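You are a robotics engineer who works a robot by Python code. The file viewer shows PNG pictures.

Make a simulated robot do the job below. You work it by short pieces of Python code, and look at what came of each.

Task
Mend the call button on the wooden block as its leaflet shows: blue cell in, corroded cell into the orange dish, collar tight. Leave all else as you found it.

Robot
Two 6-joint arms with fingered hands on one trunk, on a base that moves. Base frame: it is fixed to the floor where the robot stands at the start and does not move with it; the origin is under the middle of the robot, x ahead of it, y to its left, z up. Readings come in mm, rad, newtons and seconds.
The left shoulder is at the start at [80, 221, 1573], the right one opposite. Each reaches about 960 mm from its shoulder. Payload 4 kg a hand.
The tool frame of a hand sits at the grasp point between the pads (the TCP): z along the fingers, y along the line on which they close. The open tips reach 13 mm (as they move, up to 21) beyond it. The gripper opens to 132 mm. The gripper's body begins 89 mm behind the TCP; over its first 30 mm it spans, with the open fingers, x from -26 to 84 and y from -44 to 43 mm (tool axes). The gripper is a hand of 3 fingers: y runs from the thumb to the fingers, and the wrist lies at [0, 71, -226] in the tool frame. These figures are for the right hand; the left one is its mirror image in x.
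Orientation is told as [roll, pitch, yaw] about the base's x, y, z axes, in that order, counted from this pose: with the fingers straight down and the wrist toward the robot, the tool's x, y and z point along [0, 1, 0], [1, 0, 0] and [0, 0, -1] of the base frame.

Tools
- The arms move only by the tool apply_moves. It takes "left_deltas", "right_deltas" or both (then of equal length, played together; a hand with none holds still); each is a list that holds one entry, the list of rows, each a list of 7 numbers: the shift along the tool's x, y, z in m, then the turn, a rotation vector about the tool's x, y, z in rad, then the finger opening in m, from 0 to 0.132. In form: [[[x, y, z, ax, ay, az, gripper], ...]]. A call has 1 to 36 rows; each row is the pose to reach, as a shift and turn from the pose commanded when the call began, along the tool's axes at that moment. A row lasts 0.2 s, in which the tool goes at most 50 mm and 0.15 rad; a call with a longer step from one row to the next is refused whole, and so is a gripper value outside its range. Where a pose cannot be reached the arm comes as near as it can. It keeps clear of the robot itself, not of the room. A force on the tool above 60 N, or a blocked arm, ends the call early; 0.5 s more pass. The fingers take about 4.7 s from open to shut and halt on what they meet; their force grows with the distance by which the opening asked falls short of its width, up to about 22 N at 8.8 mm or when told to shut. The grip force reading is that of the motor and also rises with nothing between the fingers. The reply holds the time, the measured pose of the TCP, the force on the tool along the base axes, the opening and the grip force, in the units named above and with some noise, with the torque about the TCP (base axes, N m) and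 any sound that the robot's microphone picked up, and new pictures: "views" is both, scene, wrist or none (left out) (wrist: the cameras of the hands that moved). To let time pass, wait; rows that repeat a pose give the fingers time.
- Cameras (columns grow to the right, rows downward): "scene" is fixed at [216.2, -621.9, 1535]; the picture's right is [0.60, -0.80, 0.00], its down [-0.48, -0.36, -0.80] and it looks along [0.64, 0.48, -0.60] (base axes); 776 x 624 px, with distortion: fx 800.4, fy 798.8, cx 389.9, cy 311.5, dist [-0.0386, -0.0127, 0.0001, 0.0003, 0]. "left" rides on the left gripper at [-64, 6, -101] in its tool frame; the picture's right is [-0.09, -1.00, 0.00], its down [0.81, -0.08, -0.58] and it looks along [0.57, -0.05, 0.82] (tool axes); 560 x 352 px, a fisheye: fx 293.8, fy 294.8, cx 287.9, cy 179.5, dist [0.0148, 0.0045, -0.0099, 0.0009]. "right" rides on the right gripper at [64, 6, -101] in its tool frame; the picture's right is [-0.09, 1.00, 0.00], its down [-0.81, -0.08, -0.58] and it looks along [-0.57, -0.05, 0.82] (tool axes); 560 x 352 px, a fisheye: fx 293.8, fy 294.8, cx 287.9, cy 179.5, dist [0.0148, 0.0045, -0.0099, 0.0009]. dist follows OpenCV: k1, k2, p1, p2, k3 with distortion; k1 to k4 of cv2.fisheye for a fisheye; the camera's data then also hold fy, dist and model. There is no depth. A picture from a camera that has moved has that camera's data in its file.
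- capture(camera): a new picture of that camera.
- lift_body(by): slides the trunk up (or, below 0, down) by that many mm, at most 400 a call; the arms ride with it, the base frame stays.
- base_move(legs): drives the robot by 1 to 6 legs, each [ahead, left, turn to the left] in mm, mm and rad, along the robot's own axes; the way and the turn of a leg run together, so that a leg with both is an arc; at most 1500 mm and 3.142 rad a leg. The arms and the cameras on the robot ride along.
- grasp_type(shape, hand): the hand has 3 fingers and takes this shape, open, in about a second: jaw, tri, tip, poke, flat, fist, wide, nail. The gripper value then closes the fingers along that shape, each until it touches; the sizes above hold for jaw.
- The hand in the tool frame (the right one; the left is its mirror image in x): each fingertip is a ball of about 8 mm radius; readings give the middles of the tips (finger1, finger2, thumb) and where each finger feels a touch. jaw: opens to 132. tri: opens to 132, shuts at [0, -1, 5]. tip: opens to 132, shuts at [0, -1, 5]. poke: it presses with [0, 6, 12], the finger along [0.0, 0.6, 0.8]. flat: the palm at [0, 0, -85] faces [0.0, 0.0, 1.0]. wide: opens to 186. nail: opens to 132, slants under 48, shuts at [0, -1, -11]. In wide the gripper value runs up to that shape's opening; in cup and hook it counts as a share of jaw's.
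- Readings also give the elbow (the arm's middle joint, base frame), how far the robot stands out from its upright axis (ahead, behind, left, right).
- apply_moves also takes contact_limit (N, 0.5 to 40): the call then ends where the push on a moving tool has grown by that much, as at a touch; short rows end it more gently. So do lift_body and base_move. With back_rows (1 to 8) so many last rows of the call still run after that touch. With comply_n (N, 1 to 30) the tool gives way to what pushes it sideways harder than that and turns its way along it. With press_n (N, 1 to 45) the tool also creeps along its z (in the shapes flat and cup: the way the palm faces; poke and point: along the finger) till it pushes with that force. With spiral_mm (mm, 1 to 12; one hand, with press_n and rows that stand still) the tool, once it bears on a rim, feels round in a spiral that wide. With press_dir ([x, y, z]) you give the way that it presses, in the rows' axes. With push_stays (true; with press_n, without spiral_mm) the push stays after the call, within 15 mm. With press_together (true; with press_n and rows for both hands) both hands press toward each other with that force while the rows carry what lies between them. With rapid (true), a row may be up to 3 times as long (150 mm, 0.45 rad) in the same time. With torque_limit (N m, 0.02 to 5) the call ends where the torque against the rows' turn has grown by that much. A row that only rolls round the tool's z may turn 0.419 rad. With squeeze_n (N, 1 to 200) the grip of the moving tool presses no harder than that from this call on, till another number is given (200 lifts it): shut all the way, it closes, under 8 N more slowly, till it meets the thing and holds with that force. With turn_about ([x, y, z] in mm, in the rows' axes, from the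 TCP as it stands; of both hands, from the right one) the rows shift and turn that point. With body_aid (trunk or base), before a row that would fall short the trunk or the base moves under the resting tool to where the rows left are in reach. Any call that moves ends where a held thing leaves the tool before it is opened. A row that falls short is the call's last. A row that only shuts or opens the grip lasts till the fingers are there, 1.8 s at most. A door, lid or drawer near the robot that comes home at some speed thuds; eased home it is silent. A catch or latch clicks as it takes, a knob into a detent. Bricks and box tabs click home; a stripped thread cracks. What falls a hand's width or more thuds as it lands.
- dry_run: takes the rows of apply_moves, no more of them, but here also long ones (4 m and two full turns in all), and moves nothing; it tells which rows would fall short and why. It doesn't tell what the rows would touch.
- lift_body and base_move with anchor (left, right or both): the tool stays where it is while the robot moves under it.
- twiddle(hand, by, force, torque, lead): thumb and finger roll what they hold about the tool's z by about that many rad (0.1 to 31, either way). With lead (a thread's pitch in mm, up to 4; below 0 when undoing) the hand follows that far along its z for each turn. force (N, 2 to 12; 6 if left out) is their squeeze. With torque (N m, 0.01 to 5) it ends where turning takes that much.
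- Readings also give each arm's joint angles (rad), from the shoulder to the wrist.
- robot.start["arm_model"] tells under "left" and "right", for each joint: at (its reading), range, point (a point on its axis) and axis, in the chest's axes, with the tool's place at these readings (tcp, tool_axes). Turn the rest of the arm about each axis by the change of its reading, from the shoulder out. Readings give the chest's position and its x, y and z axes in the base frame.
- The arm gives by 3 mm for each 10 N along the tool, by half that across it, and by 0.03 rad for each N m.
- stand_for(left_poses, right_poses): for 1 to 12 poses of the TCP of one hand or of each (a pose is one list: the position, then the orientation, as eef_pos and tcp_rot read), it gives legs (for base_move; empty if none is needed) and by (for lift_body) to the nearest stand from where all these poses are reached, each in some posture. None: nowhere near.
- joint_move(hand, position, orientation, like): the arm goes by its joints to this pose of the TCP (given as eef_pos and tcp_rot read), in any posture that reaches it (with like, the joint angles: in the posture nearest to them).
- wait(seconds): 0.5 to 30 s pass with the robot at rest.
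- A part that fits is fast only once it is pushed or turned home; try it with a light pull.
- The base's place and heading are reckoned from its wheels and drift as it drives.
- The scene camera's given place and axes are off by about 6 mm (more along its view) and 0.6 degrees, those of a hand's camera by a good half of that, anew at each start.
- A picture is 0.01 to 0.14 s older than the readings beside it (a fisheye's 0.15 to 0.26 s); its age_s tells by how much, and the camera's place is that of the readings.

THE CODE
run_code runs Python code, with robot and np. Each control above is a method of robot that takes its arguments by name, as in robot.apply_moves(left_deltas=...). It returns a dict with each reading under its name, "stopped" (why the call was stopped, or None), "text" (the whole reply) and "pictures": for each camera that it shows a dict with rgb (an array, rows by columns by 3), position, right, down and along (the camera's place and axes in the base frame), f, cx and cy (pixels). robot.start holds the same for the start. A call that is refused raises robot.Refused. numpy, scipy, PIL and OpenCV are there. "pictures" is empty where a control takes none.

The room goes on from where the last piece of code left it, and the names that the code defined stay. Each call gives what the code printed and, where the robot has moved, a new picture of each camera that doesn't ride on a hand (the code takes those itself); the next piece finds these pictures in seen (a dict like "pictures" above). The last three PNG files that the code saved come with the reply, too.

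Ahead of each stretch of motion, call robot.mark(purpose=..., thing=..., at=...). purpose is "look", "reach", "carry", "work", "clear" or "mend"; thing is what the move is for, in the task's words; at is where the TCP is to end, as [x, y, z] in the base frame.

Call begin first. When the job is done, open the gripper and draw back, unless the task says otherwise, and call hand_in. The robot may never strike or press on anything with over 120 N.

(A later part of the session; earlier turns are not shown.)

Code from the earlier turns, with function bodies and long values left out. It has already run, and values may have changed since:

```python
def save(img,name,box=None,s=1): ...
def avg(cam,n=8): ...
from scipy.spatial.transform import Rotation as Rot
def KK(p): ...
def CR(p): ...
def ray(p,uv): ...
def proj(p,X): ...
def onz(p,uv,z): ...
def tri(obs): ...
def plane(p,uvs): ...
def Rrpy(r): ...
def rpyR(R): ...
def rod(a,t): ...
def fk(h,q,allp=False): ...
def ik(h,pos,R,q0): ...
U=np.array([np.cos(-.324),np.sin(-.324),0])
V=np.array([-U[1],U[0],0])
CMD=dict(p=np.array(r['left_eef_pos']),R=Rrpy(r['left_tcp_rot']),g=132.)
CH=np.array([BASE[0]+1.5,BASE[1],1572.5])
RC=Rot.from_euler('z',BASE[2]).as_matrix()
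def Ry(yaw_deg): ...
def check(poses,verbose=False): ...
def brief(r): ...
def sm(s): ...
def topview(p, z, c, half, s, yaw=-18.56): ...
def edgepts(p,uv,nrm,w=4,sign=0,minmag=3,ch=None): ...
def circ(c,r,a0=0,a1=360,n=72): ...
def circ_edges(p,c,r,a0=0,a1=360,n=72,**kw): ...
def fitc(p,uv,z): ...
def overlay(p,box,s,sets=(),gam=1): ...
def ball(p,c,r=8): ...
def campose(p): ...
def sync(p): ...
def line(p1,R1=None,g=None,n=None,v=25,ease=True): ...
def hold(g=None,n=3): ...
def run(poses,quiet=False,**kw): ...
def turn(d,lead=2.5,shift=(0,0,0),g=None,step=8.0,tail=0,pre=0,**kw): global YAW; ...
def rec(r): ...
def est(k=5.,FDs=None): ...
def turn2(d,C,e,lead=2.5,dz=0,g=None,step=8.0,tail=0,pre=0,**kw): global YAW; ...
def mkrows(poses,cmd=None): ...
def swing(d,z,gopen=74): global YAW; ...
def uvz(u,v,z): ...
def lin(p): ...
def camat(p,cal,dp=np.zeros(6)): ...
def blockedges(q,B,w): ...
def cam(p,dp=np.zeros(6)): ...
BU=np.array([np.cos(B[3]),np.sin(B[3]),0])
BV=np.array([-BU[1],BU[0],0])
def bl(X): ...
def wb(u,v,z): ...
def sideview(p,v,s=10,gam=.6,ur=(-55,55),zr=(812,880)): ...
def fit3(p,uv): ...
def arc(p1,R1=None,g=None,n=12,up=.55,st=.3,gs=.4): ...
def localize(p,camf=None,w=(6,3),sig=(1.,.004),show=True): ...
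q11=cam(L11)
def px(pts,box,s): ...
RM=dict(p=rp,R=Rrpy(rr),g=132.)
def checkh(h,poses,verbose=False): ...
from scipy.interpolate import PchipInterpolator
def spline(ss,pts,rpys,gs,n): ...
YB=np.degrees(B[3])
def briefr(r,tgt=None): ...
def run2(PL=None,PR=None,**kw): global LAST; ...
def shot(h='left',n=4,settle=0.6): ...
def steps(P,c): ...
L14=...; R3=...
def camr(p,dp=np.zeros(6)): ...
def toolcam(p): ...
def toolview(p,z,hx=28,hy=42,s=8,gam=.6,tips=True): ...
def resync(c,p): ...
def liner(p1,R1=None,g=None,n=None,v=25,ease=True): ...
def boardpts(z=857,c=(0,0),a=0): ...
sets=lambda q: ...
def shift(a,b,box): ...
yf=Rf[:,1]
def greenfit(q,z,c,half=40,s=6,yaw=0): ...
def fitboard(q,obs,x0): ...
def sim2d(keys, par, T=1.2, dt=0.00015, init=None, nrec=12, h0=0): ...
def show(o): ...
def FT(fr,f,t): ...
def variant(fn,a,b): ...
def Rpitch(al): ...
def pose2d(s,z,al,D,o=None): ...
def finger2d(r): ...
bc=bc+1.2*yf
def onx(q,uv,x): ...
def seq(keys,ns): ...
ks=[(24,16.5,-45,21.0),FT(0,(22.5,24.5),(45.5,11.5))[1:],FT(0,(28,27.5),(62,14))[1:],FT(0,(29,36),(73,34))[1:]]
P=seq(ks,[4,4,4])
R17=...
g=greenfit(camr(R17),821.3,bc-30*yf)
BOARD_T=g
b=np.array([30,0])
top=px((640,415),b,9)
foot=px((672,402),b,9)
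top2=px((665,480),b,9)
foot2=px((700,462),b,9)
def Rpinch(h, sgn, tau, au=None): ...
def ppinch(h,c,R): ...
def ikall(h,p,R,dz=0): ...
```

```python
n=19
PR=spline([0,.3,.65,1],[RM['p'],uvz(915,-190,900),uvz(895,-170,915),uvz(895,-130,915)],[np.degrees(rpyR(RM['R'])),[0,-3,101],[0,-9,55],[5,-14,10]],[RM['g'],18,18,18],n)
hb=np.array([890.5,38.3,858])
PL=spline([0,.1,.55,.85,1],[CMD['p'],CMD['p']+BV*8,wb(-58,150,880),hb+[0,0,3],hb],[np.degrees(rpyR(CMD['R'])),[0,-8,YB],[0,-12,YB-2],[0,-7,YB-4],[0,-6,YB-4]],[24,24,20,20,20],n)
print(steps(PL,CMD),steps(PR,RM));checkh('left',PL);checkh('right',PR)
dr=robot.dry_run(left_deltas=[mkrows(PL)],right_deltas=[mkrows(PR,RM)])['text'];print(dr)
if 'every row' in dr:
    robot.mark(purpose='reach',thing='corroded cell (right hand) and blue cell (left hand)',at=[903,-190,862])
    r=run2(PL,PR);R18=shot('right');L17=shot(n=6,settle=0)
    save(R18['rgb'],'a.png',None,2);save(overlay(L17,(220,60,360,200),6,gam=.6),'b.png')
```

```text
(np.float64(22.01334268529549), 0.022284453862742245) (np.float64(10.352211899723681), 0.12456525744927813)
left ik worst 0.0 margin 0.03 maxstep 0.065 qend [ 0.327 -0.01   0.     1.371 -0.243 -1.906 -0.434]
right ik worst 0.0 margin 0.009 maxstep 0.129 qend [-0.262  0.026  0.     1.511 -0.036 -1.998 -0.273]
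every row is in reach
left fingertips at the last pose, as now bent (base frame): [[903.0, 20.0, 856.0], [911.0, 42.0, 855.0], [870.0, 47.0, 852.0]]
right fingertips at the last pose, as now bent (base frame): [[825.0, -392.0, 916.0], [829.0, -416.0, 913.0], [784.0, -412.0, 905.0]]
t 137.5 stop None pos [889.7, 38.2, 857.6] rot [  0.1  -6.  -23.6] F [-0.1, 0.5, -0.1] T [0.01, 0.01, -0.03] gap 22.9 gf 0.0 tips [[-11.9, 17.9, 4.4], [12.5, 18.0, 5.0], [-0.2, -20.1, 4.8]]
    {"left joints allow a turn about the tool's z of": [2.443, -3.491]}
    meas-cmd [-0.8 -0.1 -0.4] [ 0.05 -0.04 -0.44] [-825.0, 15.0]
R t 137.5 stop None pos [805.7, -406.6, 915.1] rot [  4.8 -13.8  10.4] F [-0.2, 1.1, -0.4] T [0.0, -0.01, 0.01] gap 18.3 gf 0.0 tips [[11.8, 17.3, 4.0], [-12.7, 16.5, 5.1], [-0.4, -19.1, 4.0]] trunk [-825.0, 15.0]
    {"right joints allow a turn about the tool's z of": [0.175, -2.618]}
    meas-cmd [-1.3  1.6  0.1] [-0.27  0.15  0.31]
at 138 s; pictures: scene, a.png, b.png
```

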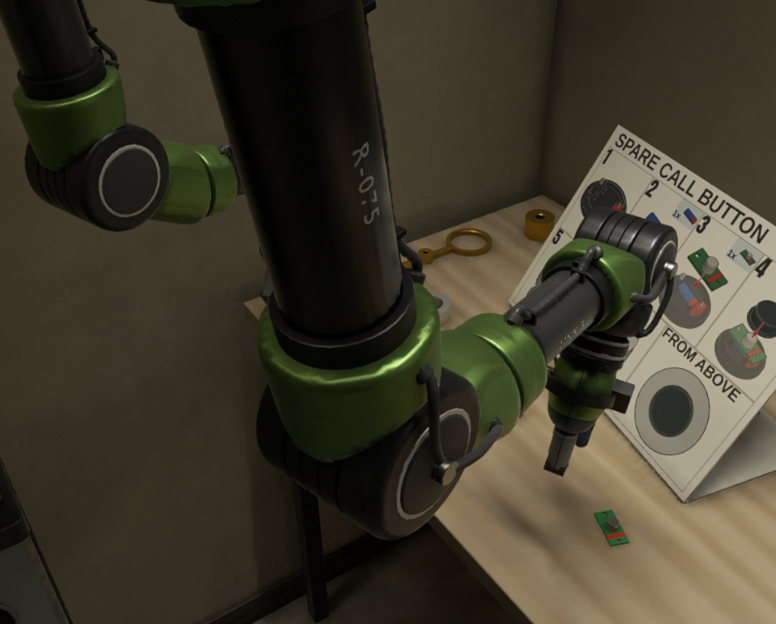

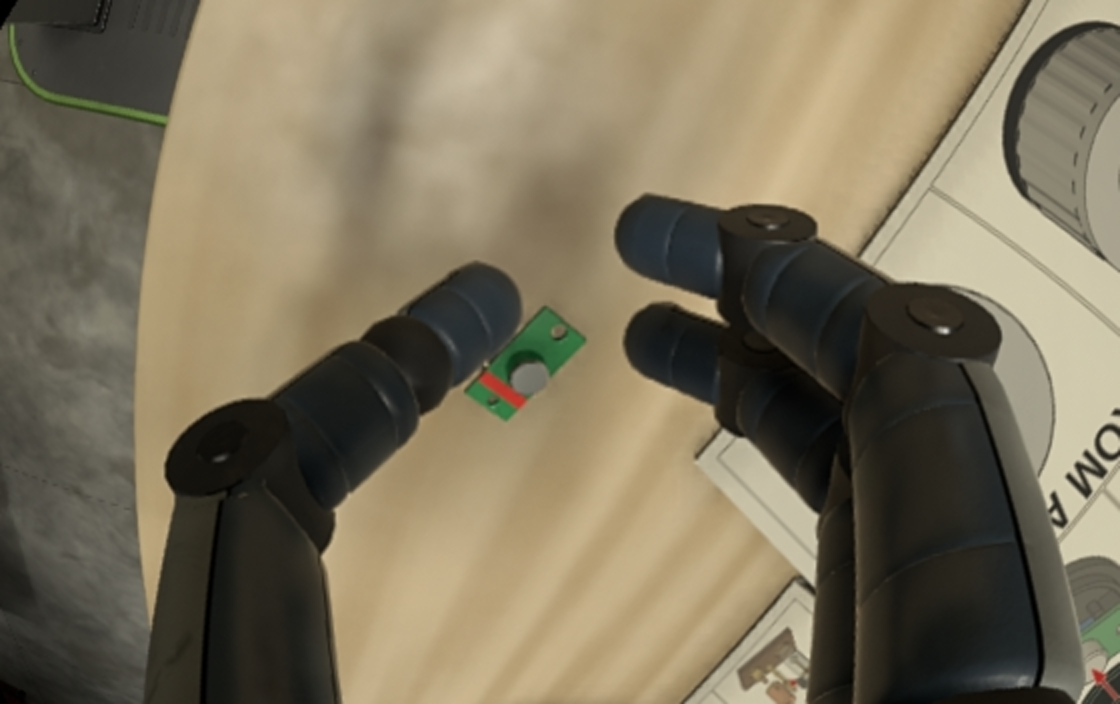

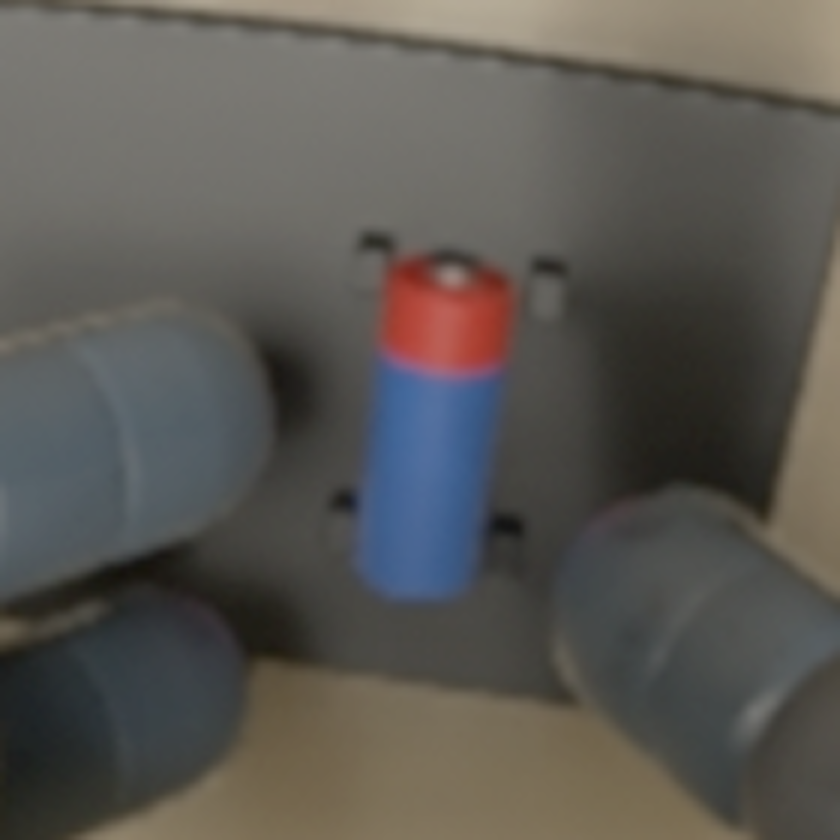

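```python
print(proj(camr(R18),[uvz(1040,-445,821),uvz(1040,-530,840)]))
R1_=Rrpy(np.radians([-10,-16,10]))
P=liner(RM['p'],R1_,n=3)
if checkh('right',P)<0.003:
    robot.mark(purpose='look',thing='orange dish',at=RM['p'].round().tolist())
    r=run2(None,P);R19=shot('right')
    save(R19['rgb'],'a.png',None,2);save(overlay(R19,(200,270,360,352),7),'b.png')
```

```text
[[278.76  360.02 ]
 [261.613 394.677]]
right ik worst 0.0 margin 0.024 maxstep 0.121 qend [-0.413 -0.017  0.     1.553 -0.176 -1.949 -0.022]
R t 138.6 stop None pos [805.7, -407.1, 915.3] rot [-10.1 -15.8  10.1] F [-0.2, 0.0, 0.0] T [-0.01, 0.01, -0.01] gap 18.3 gf 0.1 tips [[11.8, 17.3, 4.0], [-12.7, 16.5, 5.1], [-0.4, -19.1, 4.0]] trunk [-825.0, 15.0]
    {"right joints allow a turn about the tool's z of": [2.967, -2.793]}
    meas-cmd [-1.3  1.1  0.3] [-0.11  0.17  0.12]
at 139 s; pictures: scene, a.png, b.png
```

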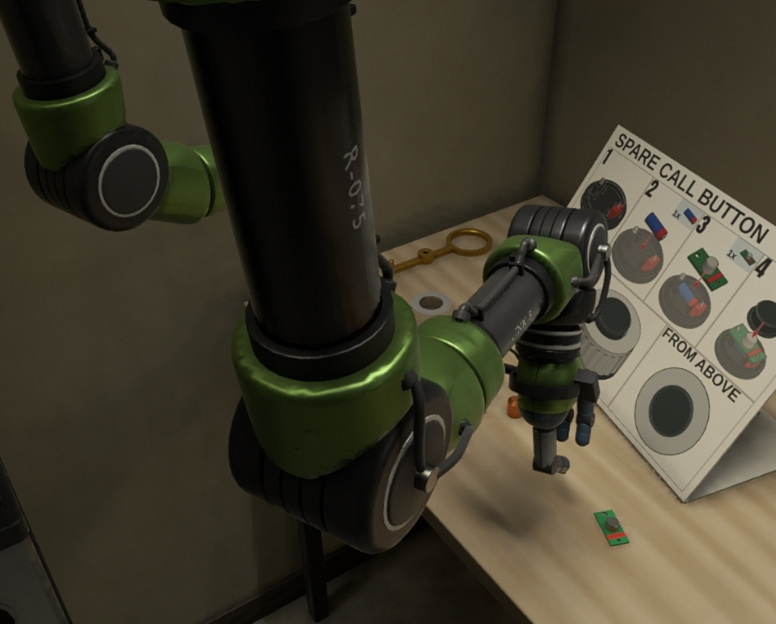

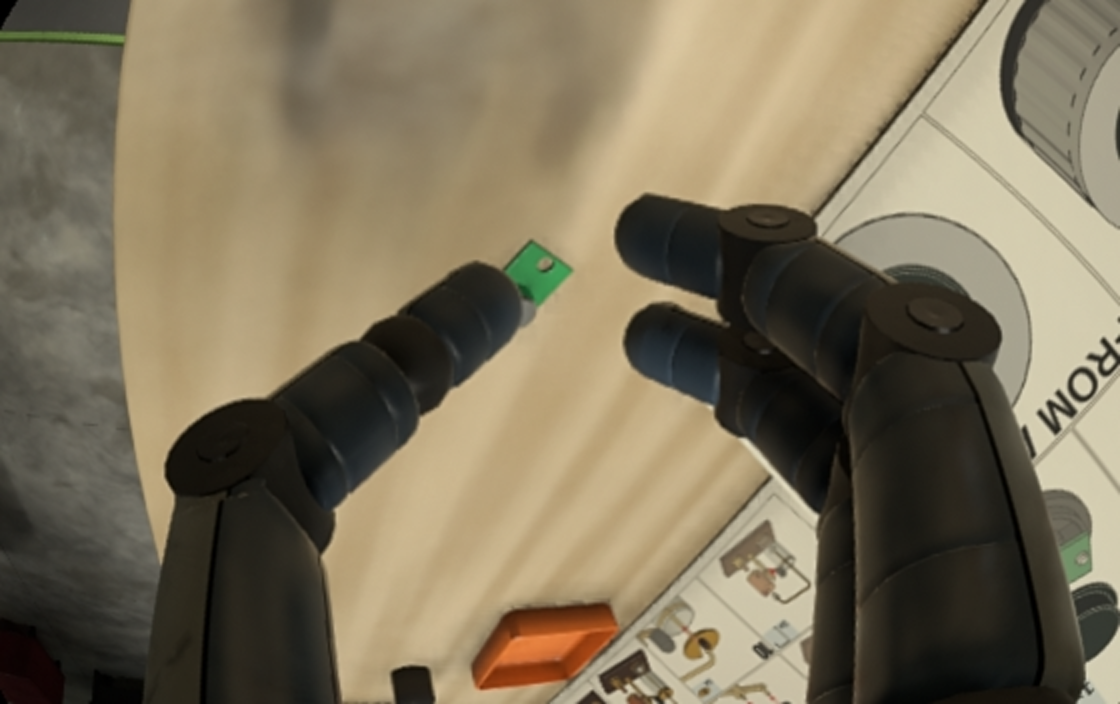

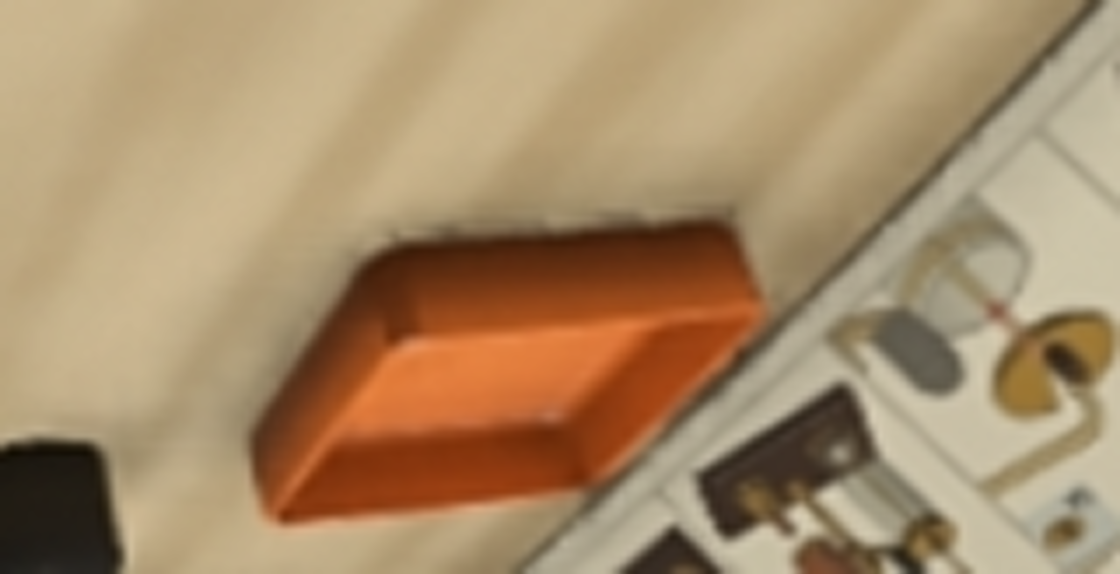

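```python
q=camr(R19);b=np.array([200,270]);UV=np.c_[U,V]
print(onz(q,px([(375,250),(735,218),(248,445)],b,7),819.3)@UV)
for z in [835,839,843]:
    X=onz(q,px([(395,335),(768,303),(595,485),(272,525)],b,7),z);print(z,(X@UV).round().tolist(),X.mean(0)@UV)
print('black',onz(q,px([(0,445),(100,440)],b,7),819.3)@UV,'leaflet2',onz(q,px([(525,570),(1095,0)],b,7),819.3)@UV)
print('board check',onz(q,(272.5,132),821.3),onz(camr(R18),(279.7,165.7),821.3),BOARD_T[0]+18.5*np.array([np.cos(np.radians(49)),np.sin(np.radians(49))]))
Rp=Rpinch('right',1,45)
def Rz(d): return Rot.from_euler('z',d,degrees=True).as_matrix()
for rot in [-60,-80,-100,-120]:
    for z in [835,870]:
        R=Rz(rot)@Rp;p=ppinch('right',uvz(1040,-485,z),R);print(rot,z,ikall('right',p,R))
```

```text
[[1009.609 -462.573]
 [1100.785 -464.745]
 [1010.823 -581.47 ]]
835 [[1014.0, -474.0], [1113.0, -483.0], [1118.0, -609.0], [1020.0, -605.0]] [1066.22  -542.593]
839 [[1010.0, -464.0], [1106.0, -473.0], [1111.0, -596.0], [1016.0, -592.0]] [1060.754 -531.039]
843 [[1005.0, -454.0], [1100.0, -463.0], [1105.0, -582.0], [1011.0, -579.0]] [1055.288 -519.485]
black [[ 943.379 -567.648]
 [ 968.843 -568.412]] leaflet2 [[1155.054 -752.376]
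 [1151.703 -377.388]]
board check [ 828.311 -460.132  821.3  ] [ 827.75  -457.035  821.3  ] [ 828.884 -456.972]
-60 835 []
-60 870 []
-80 835 []
-80 870 [array([ 0.72,  0.5 ,  0.  ,  0.56,  0.66, -1.39, -0.29])]
-100 835 [array([ 0.67,  0.39,  0.  ,  0.62,  0.79, -1.12, -0.06])]
-100 870 [array([ 0.67,  0.29,  0.  ,  0.89,  0.74, -1.25,  0.07])]
-120 835 [array([ 0.57,  0.25,  0.  ,  0.83, -2.33,  0.9 , -2.82]), array([ 0.57,  0.25,  0.  ,  0.83,  0.81, -0.9 ,  0.32])]
-120 870 [array([ 0.57,  0.18,  0.  ,  1.05, -2.4 ,  1.  , -2.7 ]), array([ 0.57,  0.18,  0.  ,  1.05,  0.74, -1.  ,  0.44])]
at 139 s; pictures: none, as the robot has not moved
```

```python
robot.mark(purpose='reach',thing='corroded cell',at=ppinch('right',wb(0,0,856),Rp).round().tolist())
P=liner(ppinch('right',wb(0,0,884),Rp),Rp,g=14,n=12)
P=[(p+[0,0,10*np.sin(np.pi*(i+1)/12)],R,g) for i,(p,R,g) in enumerate(P)]
print(steps(P,RM));dr=robot.dry_run(right_deltas=[mkrows(P,RM)])['text'];print(dr)
if checkh('right',P)<.003 and 'every row' in dr:
    r=run2(None,P+[P[-1]]);R20=shot('right',n=6)
    q20=localize(R20,camr,w=(8,4,3),sig=(2,.006))
def box3(u0,u1,v0,v1,z): return np.array([wb(u,v,z) for u in (u0,u1) for v in (v0,v1)])
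def model(q): return [proj(q,np.r_[box3(-7.3,7.3,14.8,22.3,855.5),box3(-7.3,7.3,-14.8,-22.3,855.5)]),proj(q,circ(wb(0,0,847),24.2,n=36)),proj(q,np.r_[box3(5.5,8.4,10.5,13.5,849),box3(-5.5,-8.4,10.5,13.5,849),box3(5.5,8.4,-10.5,-13.5,849),box3(-5.5,-8.4,-10.5,-13.5,849)])]
def tipsw(p): return bl((Rot.from_rotvec(p['d'][3:]).as_matrix()@p['cR']@p['tips'].T).T+p['cp']+p['d'][:3]).round(1)
print(tipsw(R20))
save(overlay(R20,(200,60,370,200),6,model(q20),gam=.55),'a.png');save(R20['rgb'],'b.png',None,2)
```

```text
(np.float64(29.43982254974034), 0.10668386918670068)
every row is in reach
right fingertips at the last pose, as now bent (base frame): [[913.0, -179.0, 900.0], [920.0, -197.0, 885.0], [883.0, -190.0, 880.0]]
right ik worst 0.0 margin 0.052 maxstep 0.122 qend [-0.45   0.409  0.     0.758  0.566 -1.596 -0.401]
R t 141.8 stop None pos [899.6, -190.0, 889.4] rot [ 40.5 -20.4   3.3] F [-0.7, -0.5, 0.1] T [0.0, -0.01, 0.04] gap 15.1 gf 0.1 tips [[11.7, 14.3, 5.0], [-12.3, 15.2, 4.7], [0.1, -15.6, 4.3]] trunk [-825.0, 15.0]
    {"right joints allow a turn about the tool's z of": [3.316, -2.443]}
    meas-cmd [-2.6  2.  -1.7] [-0.44  0.12  0.26]
loc 56 [19 13 21  3] [ 0.04   0.036 -1.463] [-0.024  0.015  0.285]
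[[  3.9  16.3 898.3]
 [ 16.6   1.8 884.1]
 [-16.2  -1.9 881.2]]
at 142 s; pictures: scene, a.png, b.png
```

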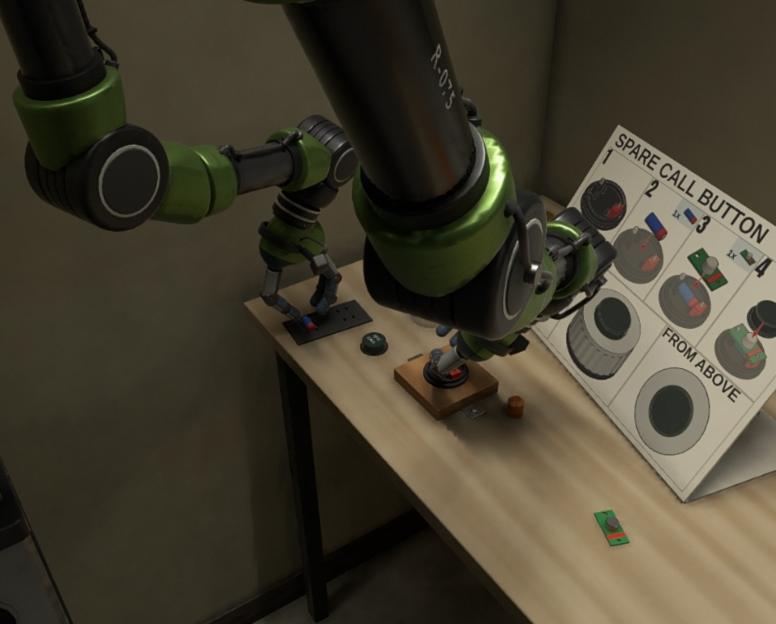

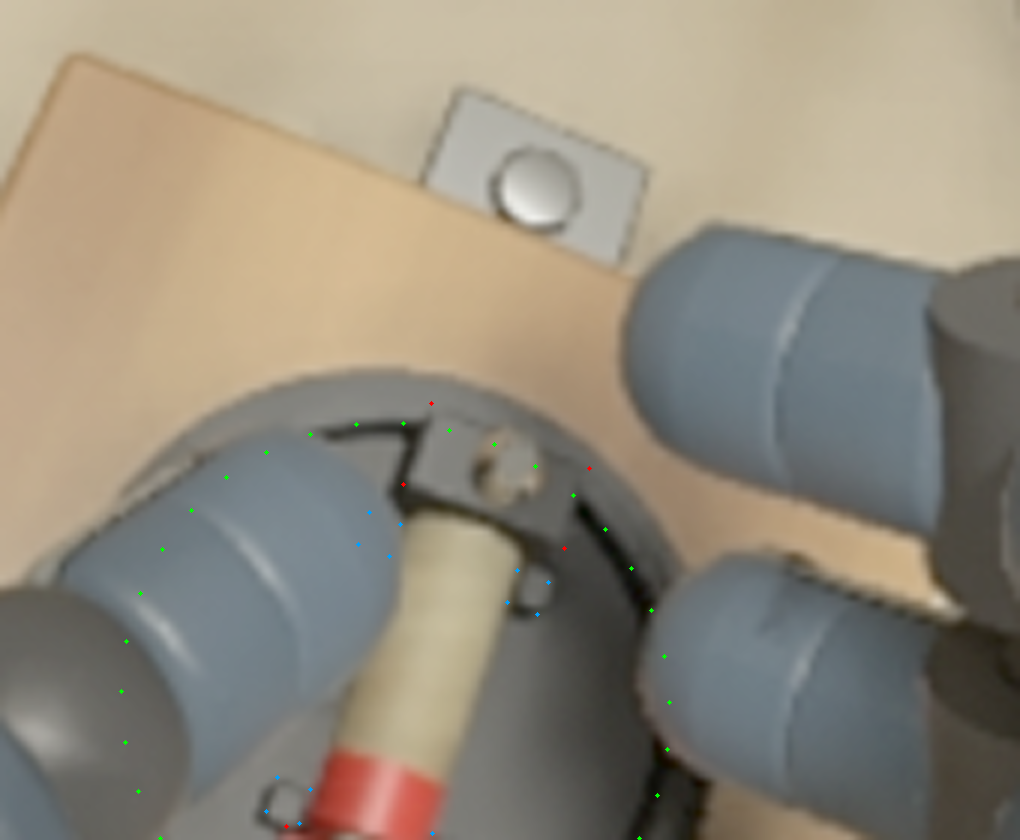

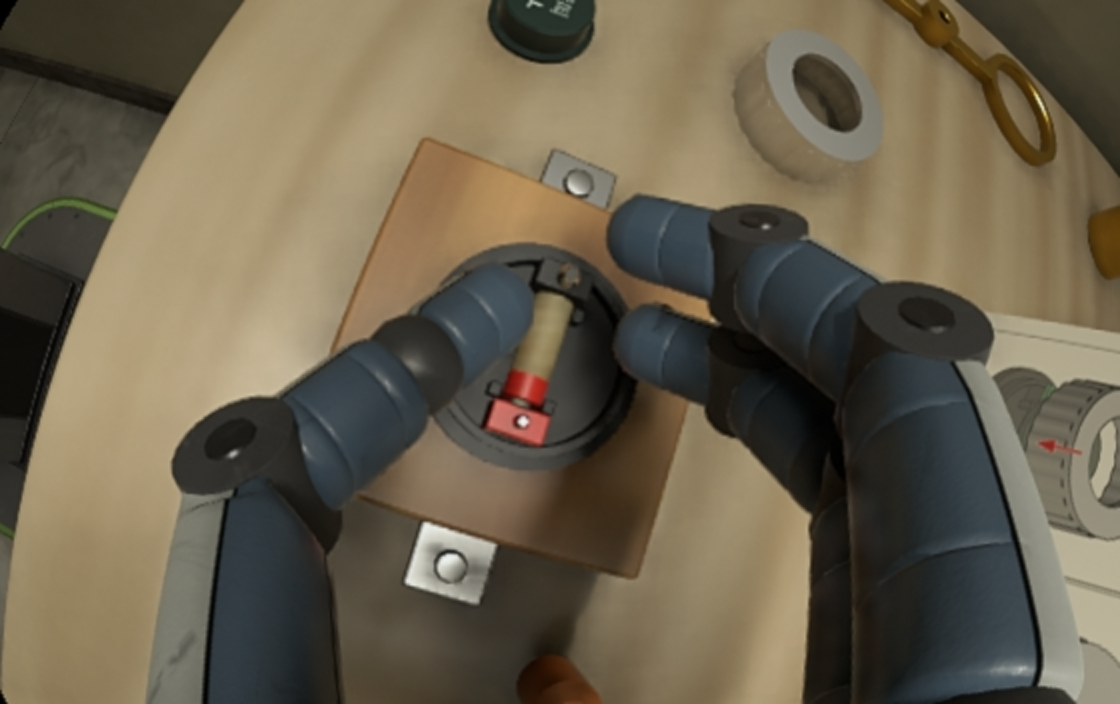

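```python
resync(RM,R20)
cv_=-1.8
P=[(ppinch('right',wb(-.3,cv_,z),Rp),Rp,10) for z in [878,873,868,864,861.5,860,859,858.2,857.4,856.7,856,855.3,854.6,854,853.4]]
r=run2(None,P,contact_limit=1.5)
zr=np.array(r['right_eef_pos'])[2]+0.3
if r['stopped']: RM.update(p=np.r_[P[-1][0][:2],zr],R=Rp)
R21=shot('right',n=6);q21=localize(R21,camr);print(tipsw(R21))
if r.get('right_touch'): print([bl(RM['p']+R21['d'][:3]+Rp@t).round(1) if t else None for t in r['right_touch']])
save(overlay(R21,(190,80,360,240),6,gam=.55),'a.png')
```

```text
R t 144.4 stop stopped in row 11 (right hand): the force on the tool changed by as much as was asked; the commanded pose now lies on the row's line, as far along as the tool got pos [899.8, -193.5, 863.3] rot [ 40.6 -20.4   2.8] F [-0.2, -0.7, -0.2] T [0.0, 0.02, 0.0] gap 8.8 gf 0.3 tips [[11.5, 13.2, 5.2], [-12.2, 12.8, 6.1], [-0.6, -14.7, 4.2]] trunk [-825.0, 15.0]
    {'right_touch': [None, None, [-5.3, -14.5, 15.0]], "right joints allow a turn about the tool's z of": [0.349, -2.443], 'stopped in row 11 (right hand)': "the force on the tool changed by as much as was asked; the commanded pose now lies on the row's line, as far along as the tool got"}
    meas-cmd [-1.5  0.1  2.8] [-0.33  0.12 -0.21]
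loc 63 [12 20 24  7] [-0.299 -0.887  0.243] [-0.05   0.025 -0.301]
[[  2.9  13.1 871.8]
 [ 14.2  -1.  856.5]
 [-15.4  -4.7 855.4]]
[None, None, array([-12.9,   0. , 844.9])]
at 144 s; pictures: scene, a.png
```

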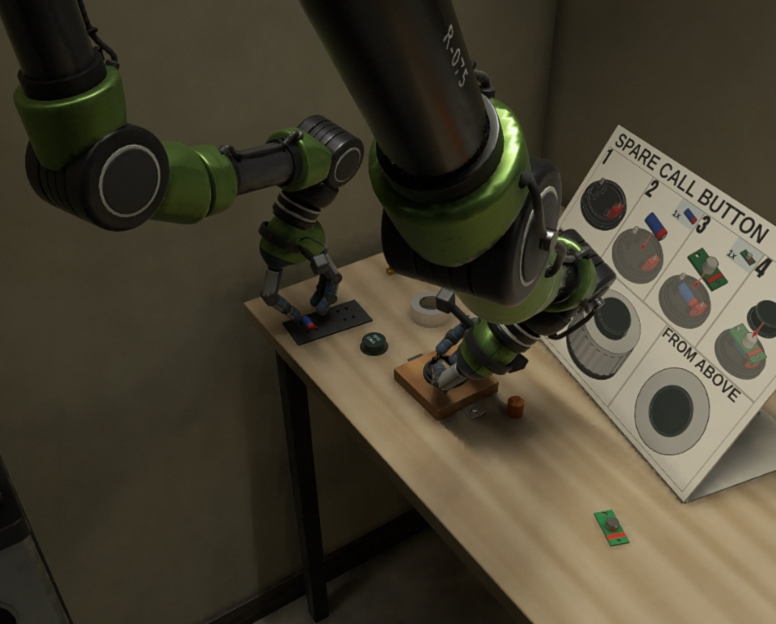

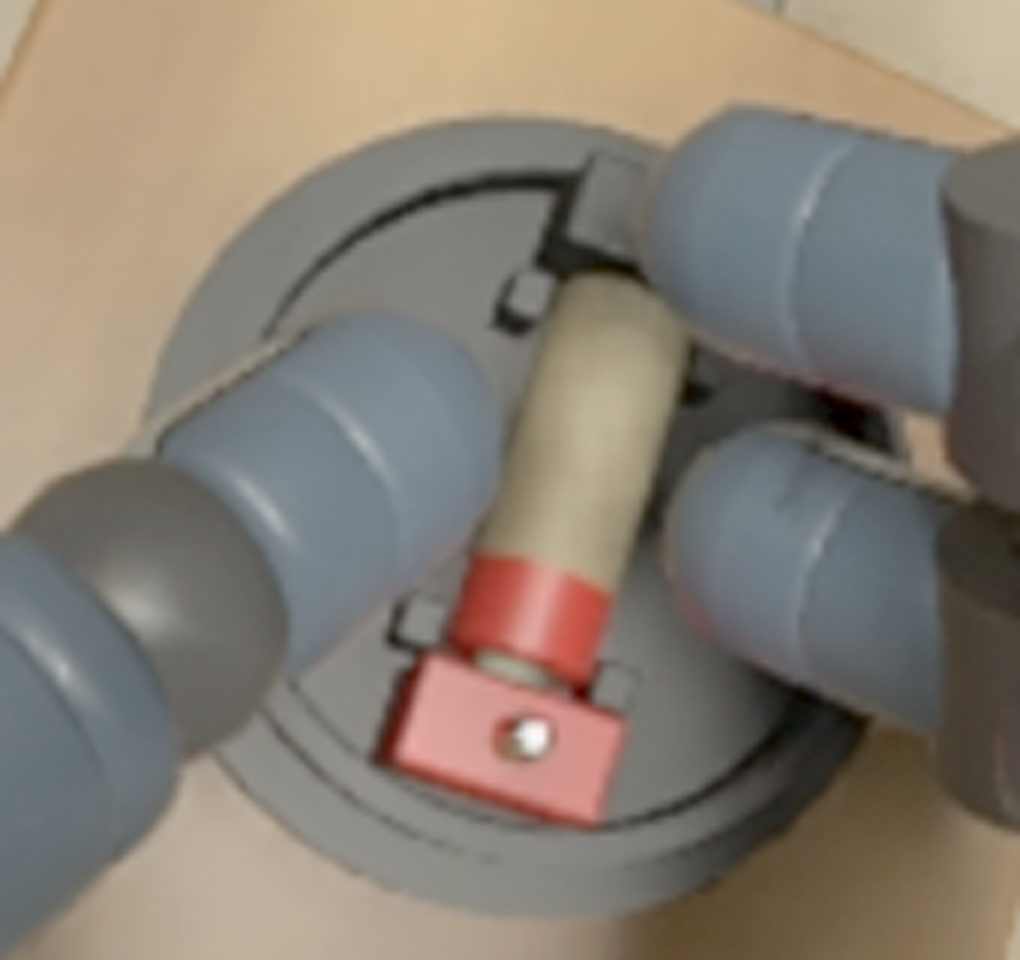

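```python
p0=RM['p'].copy()
r=run2(None,[(p0+BV*.3+BU*.3-[0,0,.3],Rp,0),(p0+BV*.6+BU*.4-[0,0,.8],Rp,0),(p0+BV*.6+BU*.4-[0,0,.8],Rp,0),(p0+BV*.6+BU*.4-[0,0,.8],Rp,0)],squeeze_n=2.5)
R22=shot('right',n=2,settle=.3)
t=r.get('right_touch');ims=[R22]
if t and t[1] and t[2]:
    p0=RM['p'].copy()
    robot.mark(purpose='carry',thing='corroded cell',at=uvz(1048,-503,845).round().tolist())
    r=run2(None,[(p0+[0,0,z],Rp,0) for z in (1.5,3.5,6)],contact_limit=4)
    ims.append(shot('right',n=1,settle=.3))
    r=robot.wait(seconds=1.5);LAST=r;briefr(r);ims.append(shot('right',n=2,settle=0))
    print(shift(ims[1],ims[2],(272,160,294,184)),shift(ims[0],ims[1],(272,160,294,184)))
save(np.hstack([overlay(p,(230,95,340,225),4,gam=.55) for p in ims]),'a.png')
```

```text
R t 145.9 stop None pos [899.5, -192.5, 865.1] rot [ 40.6 -20.4   2.8] F [-0.3, -0.8, 3.4] T [0.02, -0.02, 0.03] gap 0.0 gf 2.3 tips [[12.1, 3.9, 4.9], [-11.9, 6.6, 6.5], [0.2, -7.2, 4.0]] trunk [-825.0, 15.0]
    {'right_mean force': [0.07, -0.78, 2.6], 'right_touch': [None, [-10.2, 0.8, 8.0], [-4.8, -3.0, 6.8]], "right joints allow a turn about the tool's z of": [0.175, -2.443]}
    meas-cmd [-2.4  0.6  2.3] [-0.33  0.12 -0.21]
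R t 147.2 stop None pos [898.3, -194.3, 870.8] rot [ 40.6 -20.4   2.9] F [-0.5, 0.1, 0.4] T [0.03, -0.01, 0.0] gap 0.0 gf 2.8 tips [[12.1, 3.9, 4.9], [-12.6, 5.0, 5.2], [-0.9, -7.1, 3.8]] trunk [-825.0, 15.0]
    {"right joints allow a turn about the tool's z of": [0.349, -2.443]}
    meas-cmd [-3.6 -1.2  2. ] [-0.33  0.12 -0.1 ]
R t 148.9 stop None pos [898.8, -194.4, 871.0] rot [ 40.6 -20.4   2.8] F [-0.1, 0.0, -1.1] T [0.03, -0.01, 0.0] gap 0.0 gf 2.6 tips [[12.1, 3.9, 4.9], [-11.9, 4.2, 5.3], [-0.2, -5.9, 2.5]] trunk [-825.0, 15.0]
    {'right_mean force': [0.26, 0.15, 0.31]}
(array([-1.67,  1.95]), 0.974) (array([-3.77,  5.44]), 0.87)
at 149 s; pictures: scene, a.png
```

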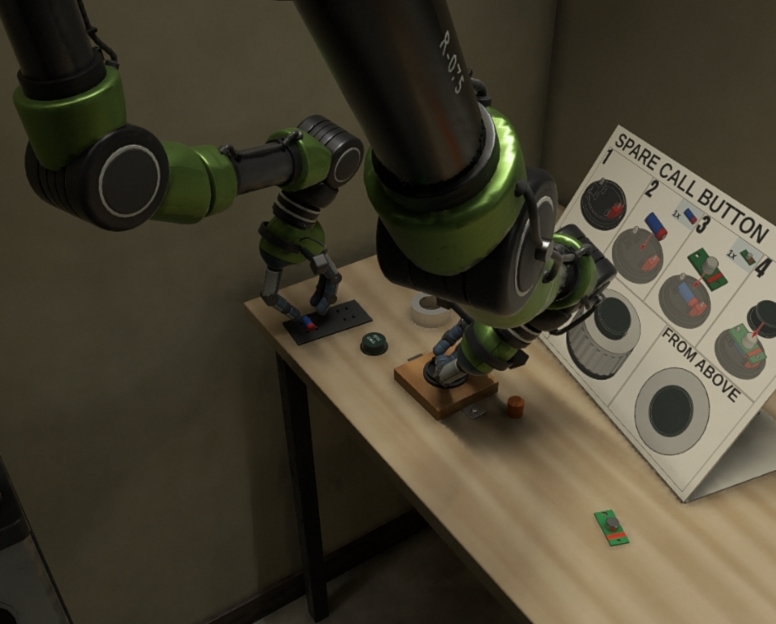

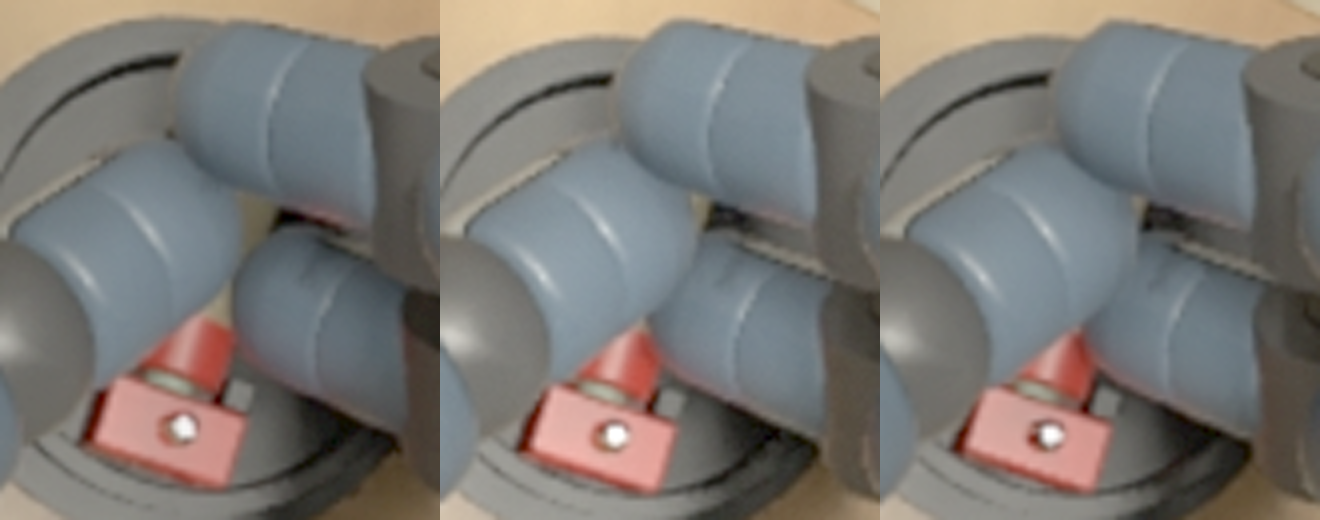

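```python
robot.mark(purpose='mend',thing='corroded cell, new grip with the nails',at=[902,-192,845])
RM['p']=RM['p']+R21['d'][:3]
n=22;e0=np.degrees(rpyR(RM['R']))
PR=spline([0,.14,.5,1],[RM['p'],RM['p']+[0,0,22],wb(-8,-3,905),wb(-2,0,888)],[e0,e0+[-3,0,17],[14,-8,78],[0,0,180+YB]],[0,20,60,100],n)
print(steps(PR,RM));dr=robot.dry_run(right_deltas=[mkrows(PR,RM)])['text'];print(dr)
if checkh('right',PR)<.003 and 'every row' in dr:
    r=run2(None,PR)
    r=robot.grasp_type(shape='nail',hand='right');RM['g']=132.
    r=robot.grasp_type(shape='nail',hand='left');CMD['g']=132.;LAST=r;brief(r);briefr(r)
    r=run2(hold(22,4),[(RM['p'],RM['R'],22)]*4)
    R23=shot('right',n=6);L18=shot(n=6,settle=0);S7=avg('scene',8)
    q23=localize(R23,camr)
    save(np.hstack([overlay(p,(150,70,430,290),3,gam=.5) for p in (R23,L18)]),'a.png');save(overlay(S7,(390,290,510,410),8,gam=.6),'b.png');save(overlay(R23,(320,270,440,352),8,gam=.5),'c.png')
```

```text
(np.float64(8.715956132938572), 0.14069298685805362)
right hand would fall short: row 6, 7, 8, 9, 10 (row 6: the arm is stretched; short by 2.0 mm and 0.122 rad; another posture of the arm reaches the last pose; with body_aid the robot looks for a place from which the rows are in reach)
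right fingertips at the last pose, as now bent (base frame): [[892.0, -202.0, 885.0], [900.0, -179.0, 885.0], [906.0, -194.0, 887.0]]
right ik worst 0.2552 margin 0.0 maxstep 0.228 qend [-0.871  0.814  0.     0.035 -0.904 -0.773 -1.612]
at 149 s; pictures: scene
```

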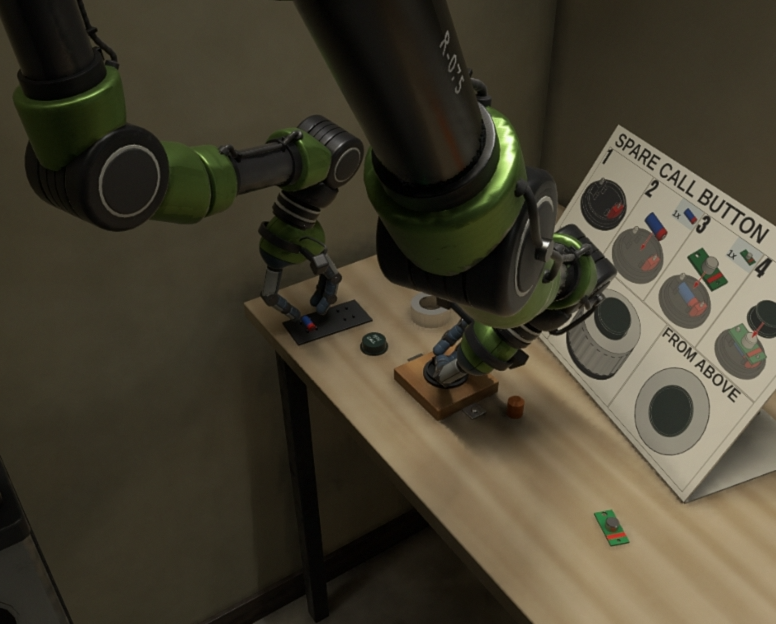

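```python
def decomp(R):
    up=-R[:,2];ax=np.cross([0,0,1.],up);a=np.arcsin(min(1,np.linalg.norm(ax)));T=Rot.from_rotvec(ax/(np.linalg.norm(ax)+1e-12)*a)
    return np.degrees(a),np.degrees(np.arctan2(up[1],up[0])),np.degrees(rpyR(T.inv().as_matrix()@R)[2])
def comp(a,az,yaw):
    d=np.array([np.cos(np.radians(az)),np.sin(np.radians(az)),0]);return Rot.from_rotvec(np.cross([0,0,1.],d)*np.radians(a)).as_matrix()@Ry(yaw)
def spline2(ss,pts,tay,gs,n):
    f=PchipInterpolator(ss,np.c_[np.array(pts,float),np.array(tay,float),gs]);out=[]
    for i in range(1,n+1):
        x=f(i/n);out.append((x[:3],comp(*x[3:6]),round(float(np.clip(x[6],0,132)),3)))
    return out
d0=decomp(RM['R']);print(d0)
PR=spline2([0,.14,.5,1],[RM['p'],RM['p']+[0,0,22],wb(-10,-6,905),wb(-2,0,888)],[d0,(41,d0[1]-10,d0[2]+19),(24,-150,85),(0,-155,180+YB)],[0,20,60,100],n)
print(steps(PR,RM));dr=robot.dry_run(right_deltas=[mkrows(PR,RM)])['text'];print(dr)
if checkh('right',PR)<.003 and 'every row' in dr:
    r=run2(None,PR)
    r=robot.grasp_type(shape='nail',hand='right');RM['g']=132.
    r=robot.grasp_type(shape='nail',hand='left');CMD['g']=132.;LAST=r;brief(r);briefr(r)
    r=run2(hold(22,4),[(RM['p'],RM['R'],22)]*4)
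    R23=shot('right',n=6);L18=shot(n=6,settle=0);S7=avg('scene',8)
    q23=localize(R23,camr)
    save(np.hstack([overlay(p,(150,70,430,290),3,gam=.5) for p in (R23,L18)]),'a.png');save(overlay(S7,(390,290,510,410),8,gam=.6),'b.png');save(overlay(R23,(320,270,440,352),8,gam=.5),'c.png')
```

```text
(np.float64(45.0), np.float64(-109.15703726391881), np.float64(10.587844033023421))
(np.float64(8.715956132938572), 0.15185116803400367)
every row is in reach
right fingertips at the last pose, as now bent (base frame): [[892.0, -202.0, 885.0], [900.0, -179.0, 885.0], [906.0, -194.0, 887.0]]
right ik worst 0.0 margin 0.475 maxstep 0.16 qend [-0.847  0.271  0.     1.089 -0.636 -0.97  -2.01 ]
Traceback (most recent call last):
  File "code68", line 16, in <module>
    r=run2(None,PR)
  File "code34", line 13, in run2
    r=robot.apply_moves(**a,**kw);LAST=r
Refused: row 6 steps farther than a row can; nothing moved
at 149 s; pictures: scene
```

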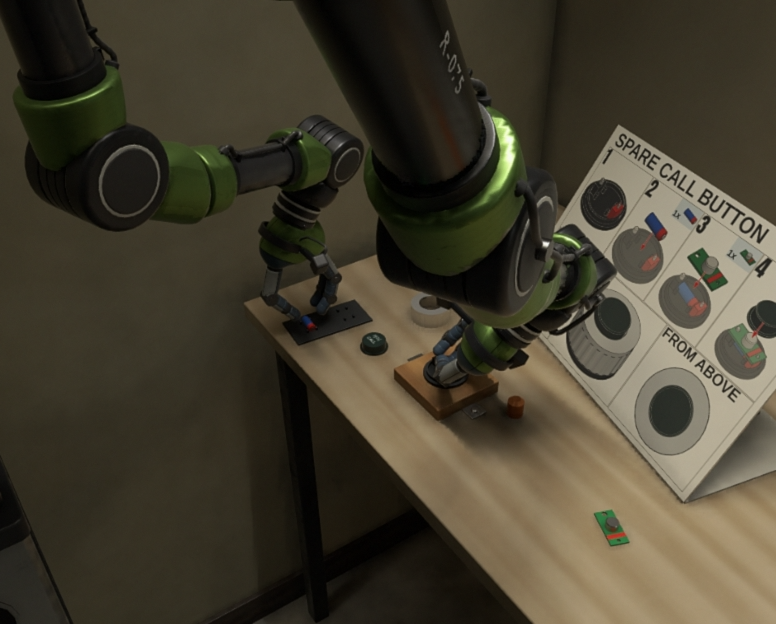

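```python
PR=spline2([0,.14,.5,1],[RM['p'],RM['p']+[0,0,22],wb(-10,-6,905),wb(-2,0,888)],[d0,(41,d0[1]-10,d0[2]+19),(24,-150,85),(0,-155,180+YB)],[0,20,60,100],24)
r=run2(None,PR)
if not r['stopped']:
    r=robot.grasp_type(shape='nail',hand='right');RM['g']=132.
    r=robot.grasp_type(shape='nail',hand='left');CMD['g']=132.;LAST=r;brief(r);briefr(r)
    r=run2(hold(22,4),[(RM['p'],RM['R'],22)]*4)
    R23=shot('right',n=6);L18=shot(n=6,settle=0);S7=avg('scene',8)
    save(np.hstack([overlay(p,(150,70,430,290),3,gam=.5) for p in (R23,L18)]),'a.png');save(overlay(S7,(390,290,510,410),8,gam=.6),'b.png');save(overlay(R23,(320,270,440,352),8,gam=.5),'c.png')
    q23=localize(R23,camr)
```

```text
R t 154.3 stop None pos [900.5, -192.2, 889.4] rot [  0.3  -0.1 160.7] F [-0.5, 0.1, 0.4] T [0.02, 0.01, 0.03] gap 99.3 gf 0.1 tips [[12.2, 56.8, 4.8], [-12.4, 58.5, 5.0], [0.5, -59.4, 3.8]] trunk [-825.0, 15.0]
    {"right joints allow a turn about the tool's z of": [1.396, -0.698]}
    meas-cmd [-2.2  0.5  1.4] [-0.31  0.17 -0.13]
t 156.1 stop None pos [889.8, 38.6, 857.5] rot [  0.1  -6.  -23.6] F [-0.5, 0.5, 0.5] T [0.01, -0.01, -0.04] gap 129.8 gf 0.0 tips [[-11.3, 70.5, 6.8], [11.7, 69.0, 6.7], [0.1, -72.2, 5.3]]
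R t 156.1 stop None pos [900.6, -191.9, 889.6] rot [  0.3  -0.2 160.8] F [-0.6, -0.8, -0.2] T [0.04, 0.0, -0.01] gap 130.4 gf 0.0 tips [[12.3, 72.6, 4.4], [-12.1, 73.3, 5.4], [0.9, -75.5, 4.0]] trunk [-825.0, 15.0]
t 159.5 stop None pos [889.8, 38.5, 857.5] rot [  0.1  -6.  -23.6] F [0.4, -0.4, -0.7] T [0.02, -0.03, 0.03] gap 22.1 gf 0.1 tips [[-11.9, 19.1, -10.4], [11.8, 19.6, -11.1], [-0.4, -20.0, -12.3]]
    {'left_mean force': [0.05, -0.08, 0.07], "left joints allow a turn about the tool's z of": [2.443, -3.491]}
    meas-cmd [-0.7  0.2 -0.5] [ 0.05 -0.04 -0.44] [-825.0, 15.0]
R t 159.5 stop None pos [900.6, -191.9, 889.6] rot [  0.3  -0.2 160.8] F [1.8, 0.1, -0.5] T [0.04, 0.0, 0.03] gap 23.8 gf 0.0 tips [[11.7, 19.0, -11.1], [-12.3, 19.4, -10.6], [0.7, -20.4, -11.8]] trunk [-825.0, 15.0]
    {'right_mean force': [0.04, -0.07, 0.03], "right joints allow a turn about the tool's z of": [1.396, -0.698]}
    meas-cmd [-2.1  0.8  1.6] [-0.27  0.28 -0.01]
loc 55 [26  8 21] [-0.778  0.095  1.686] [-0.034  0.008 -0.235]
at 160 s; pictures: scene, a.png, b.png, c.png
```

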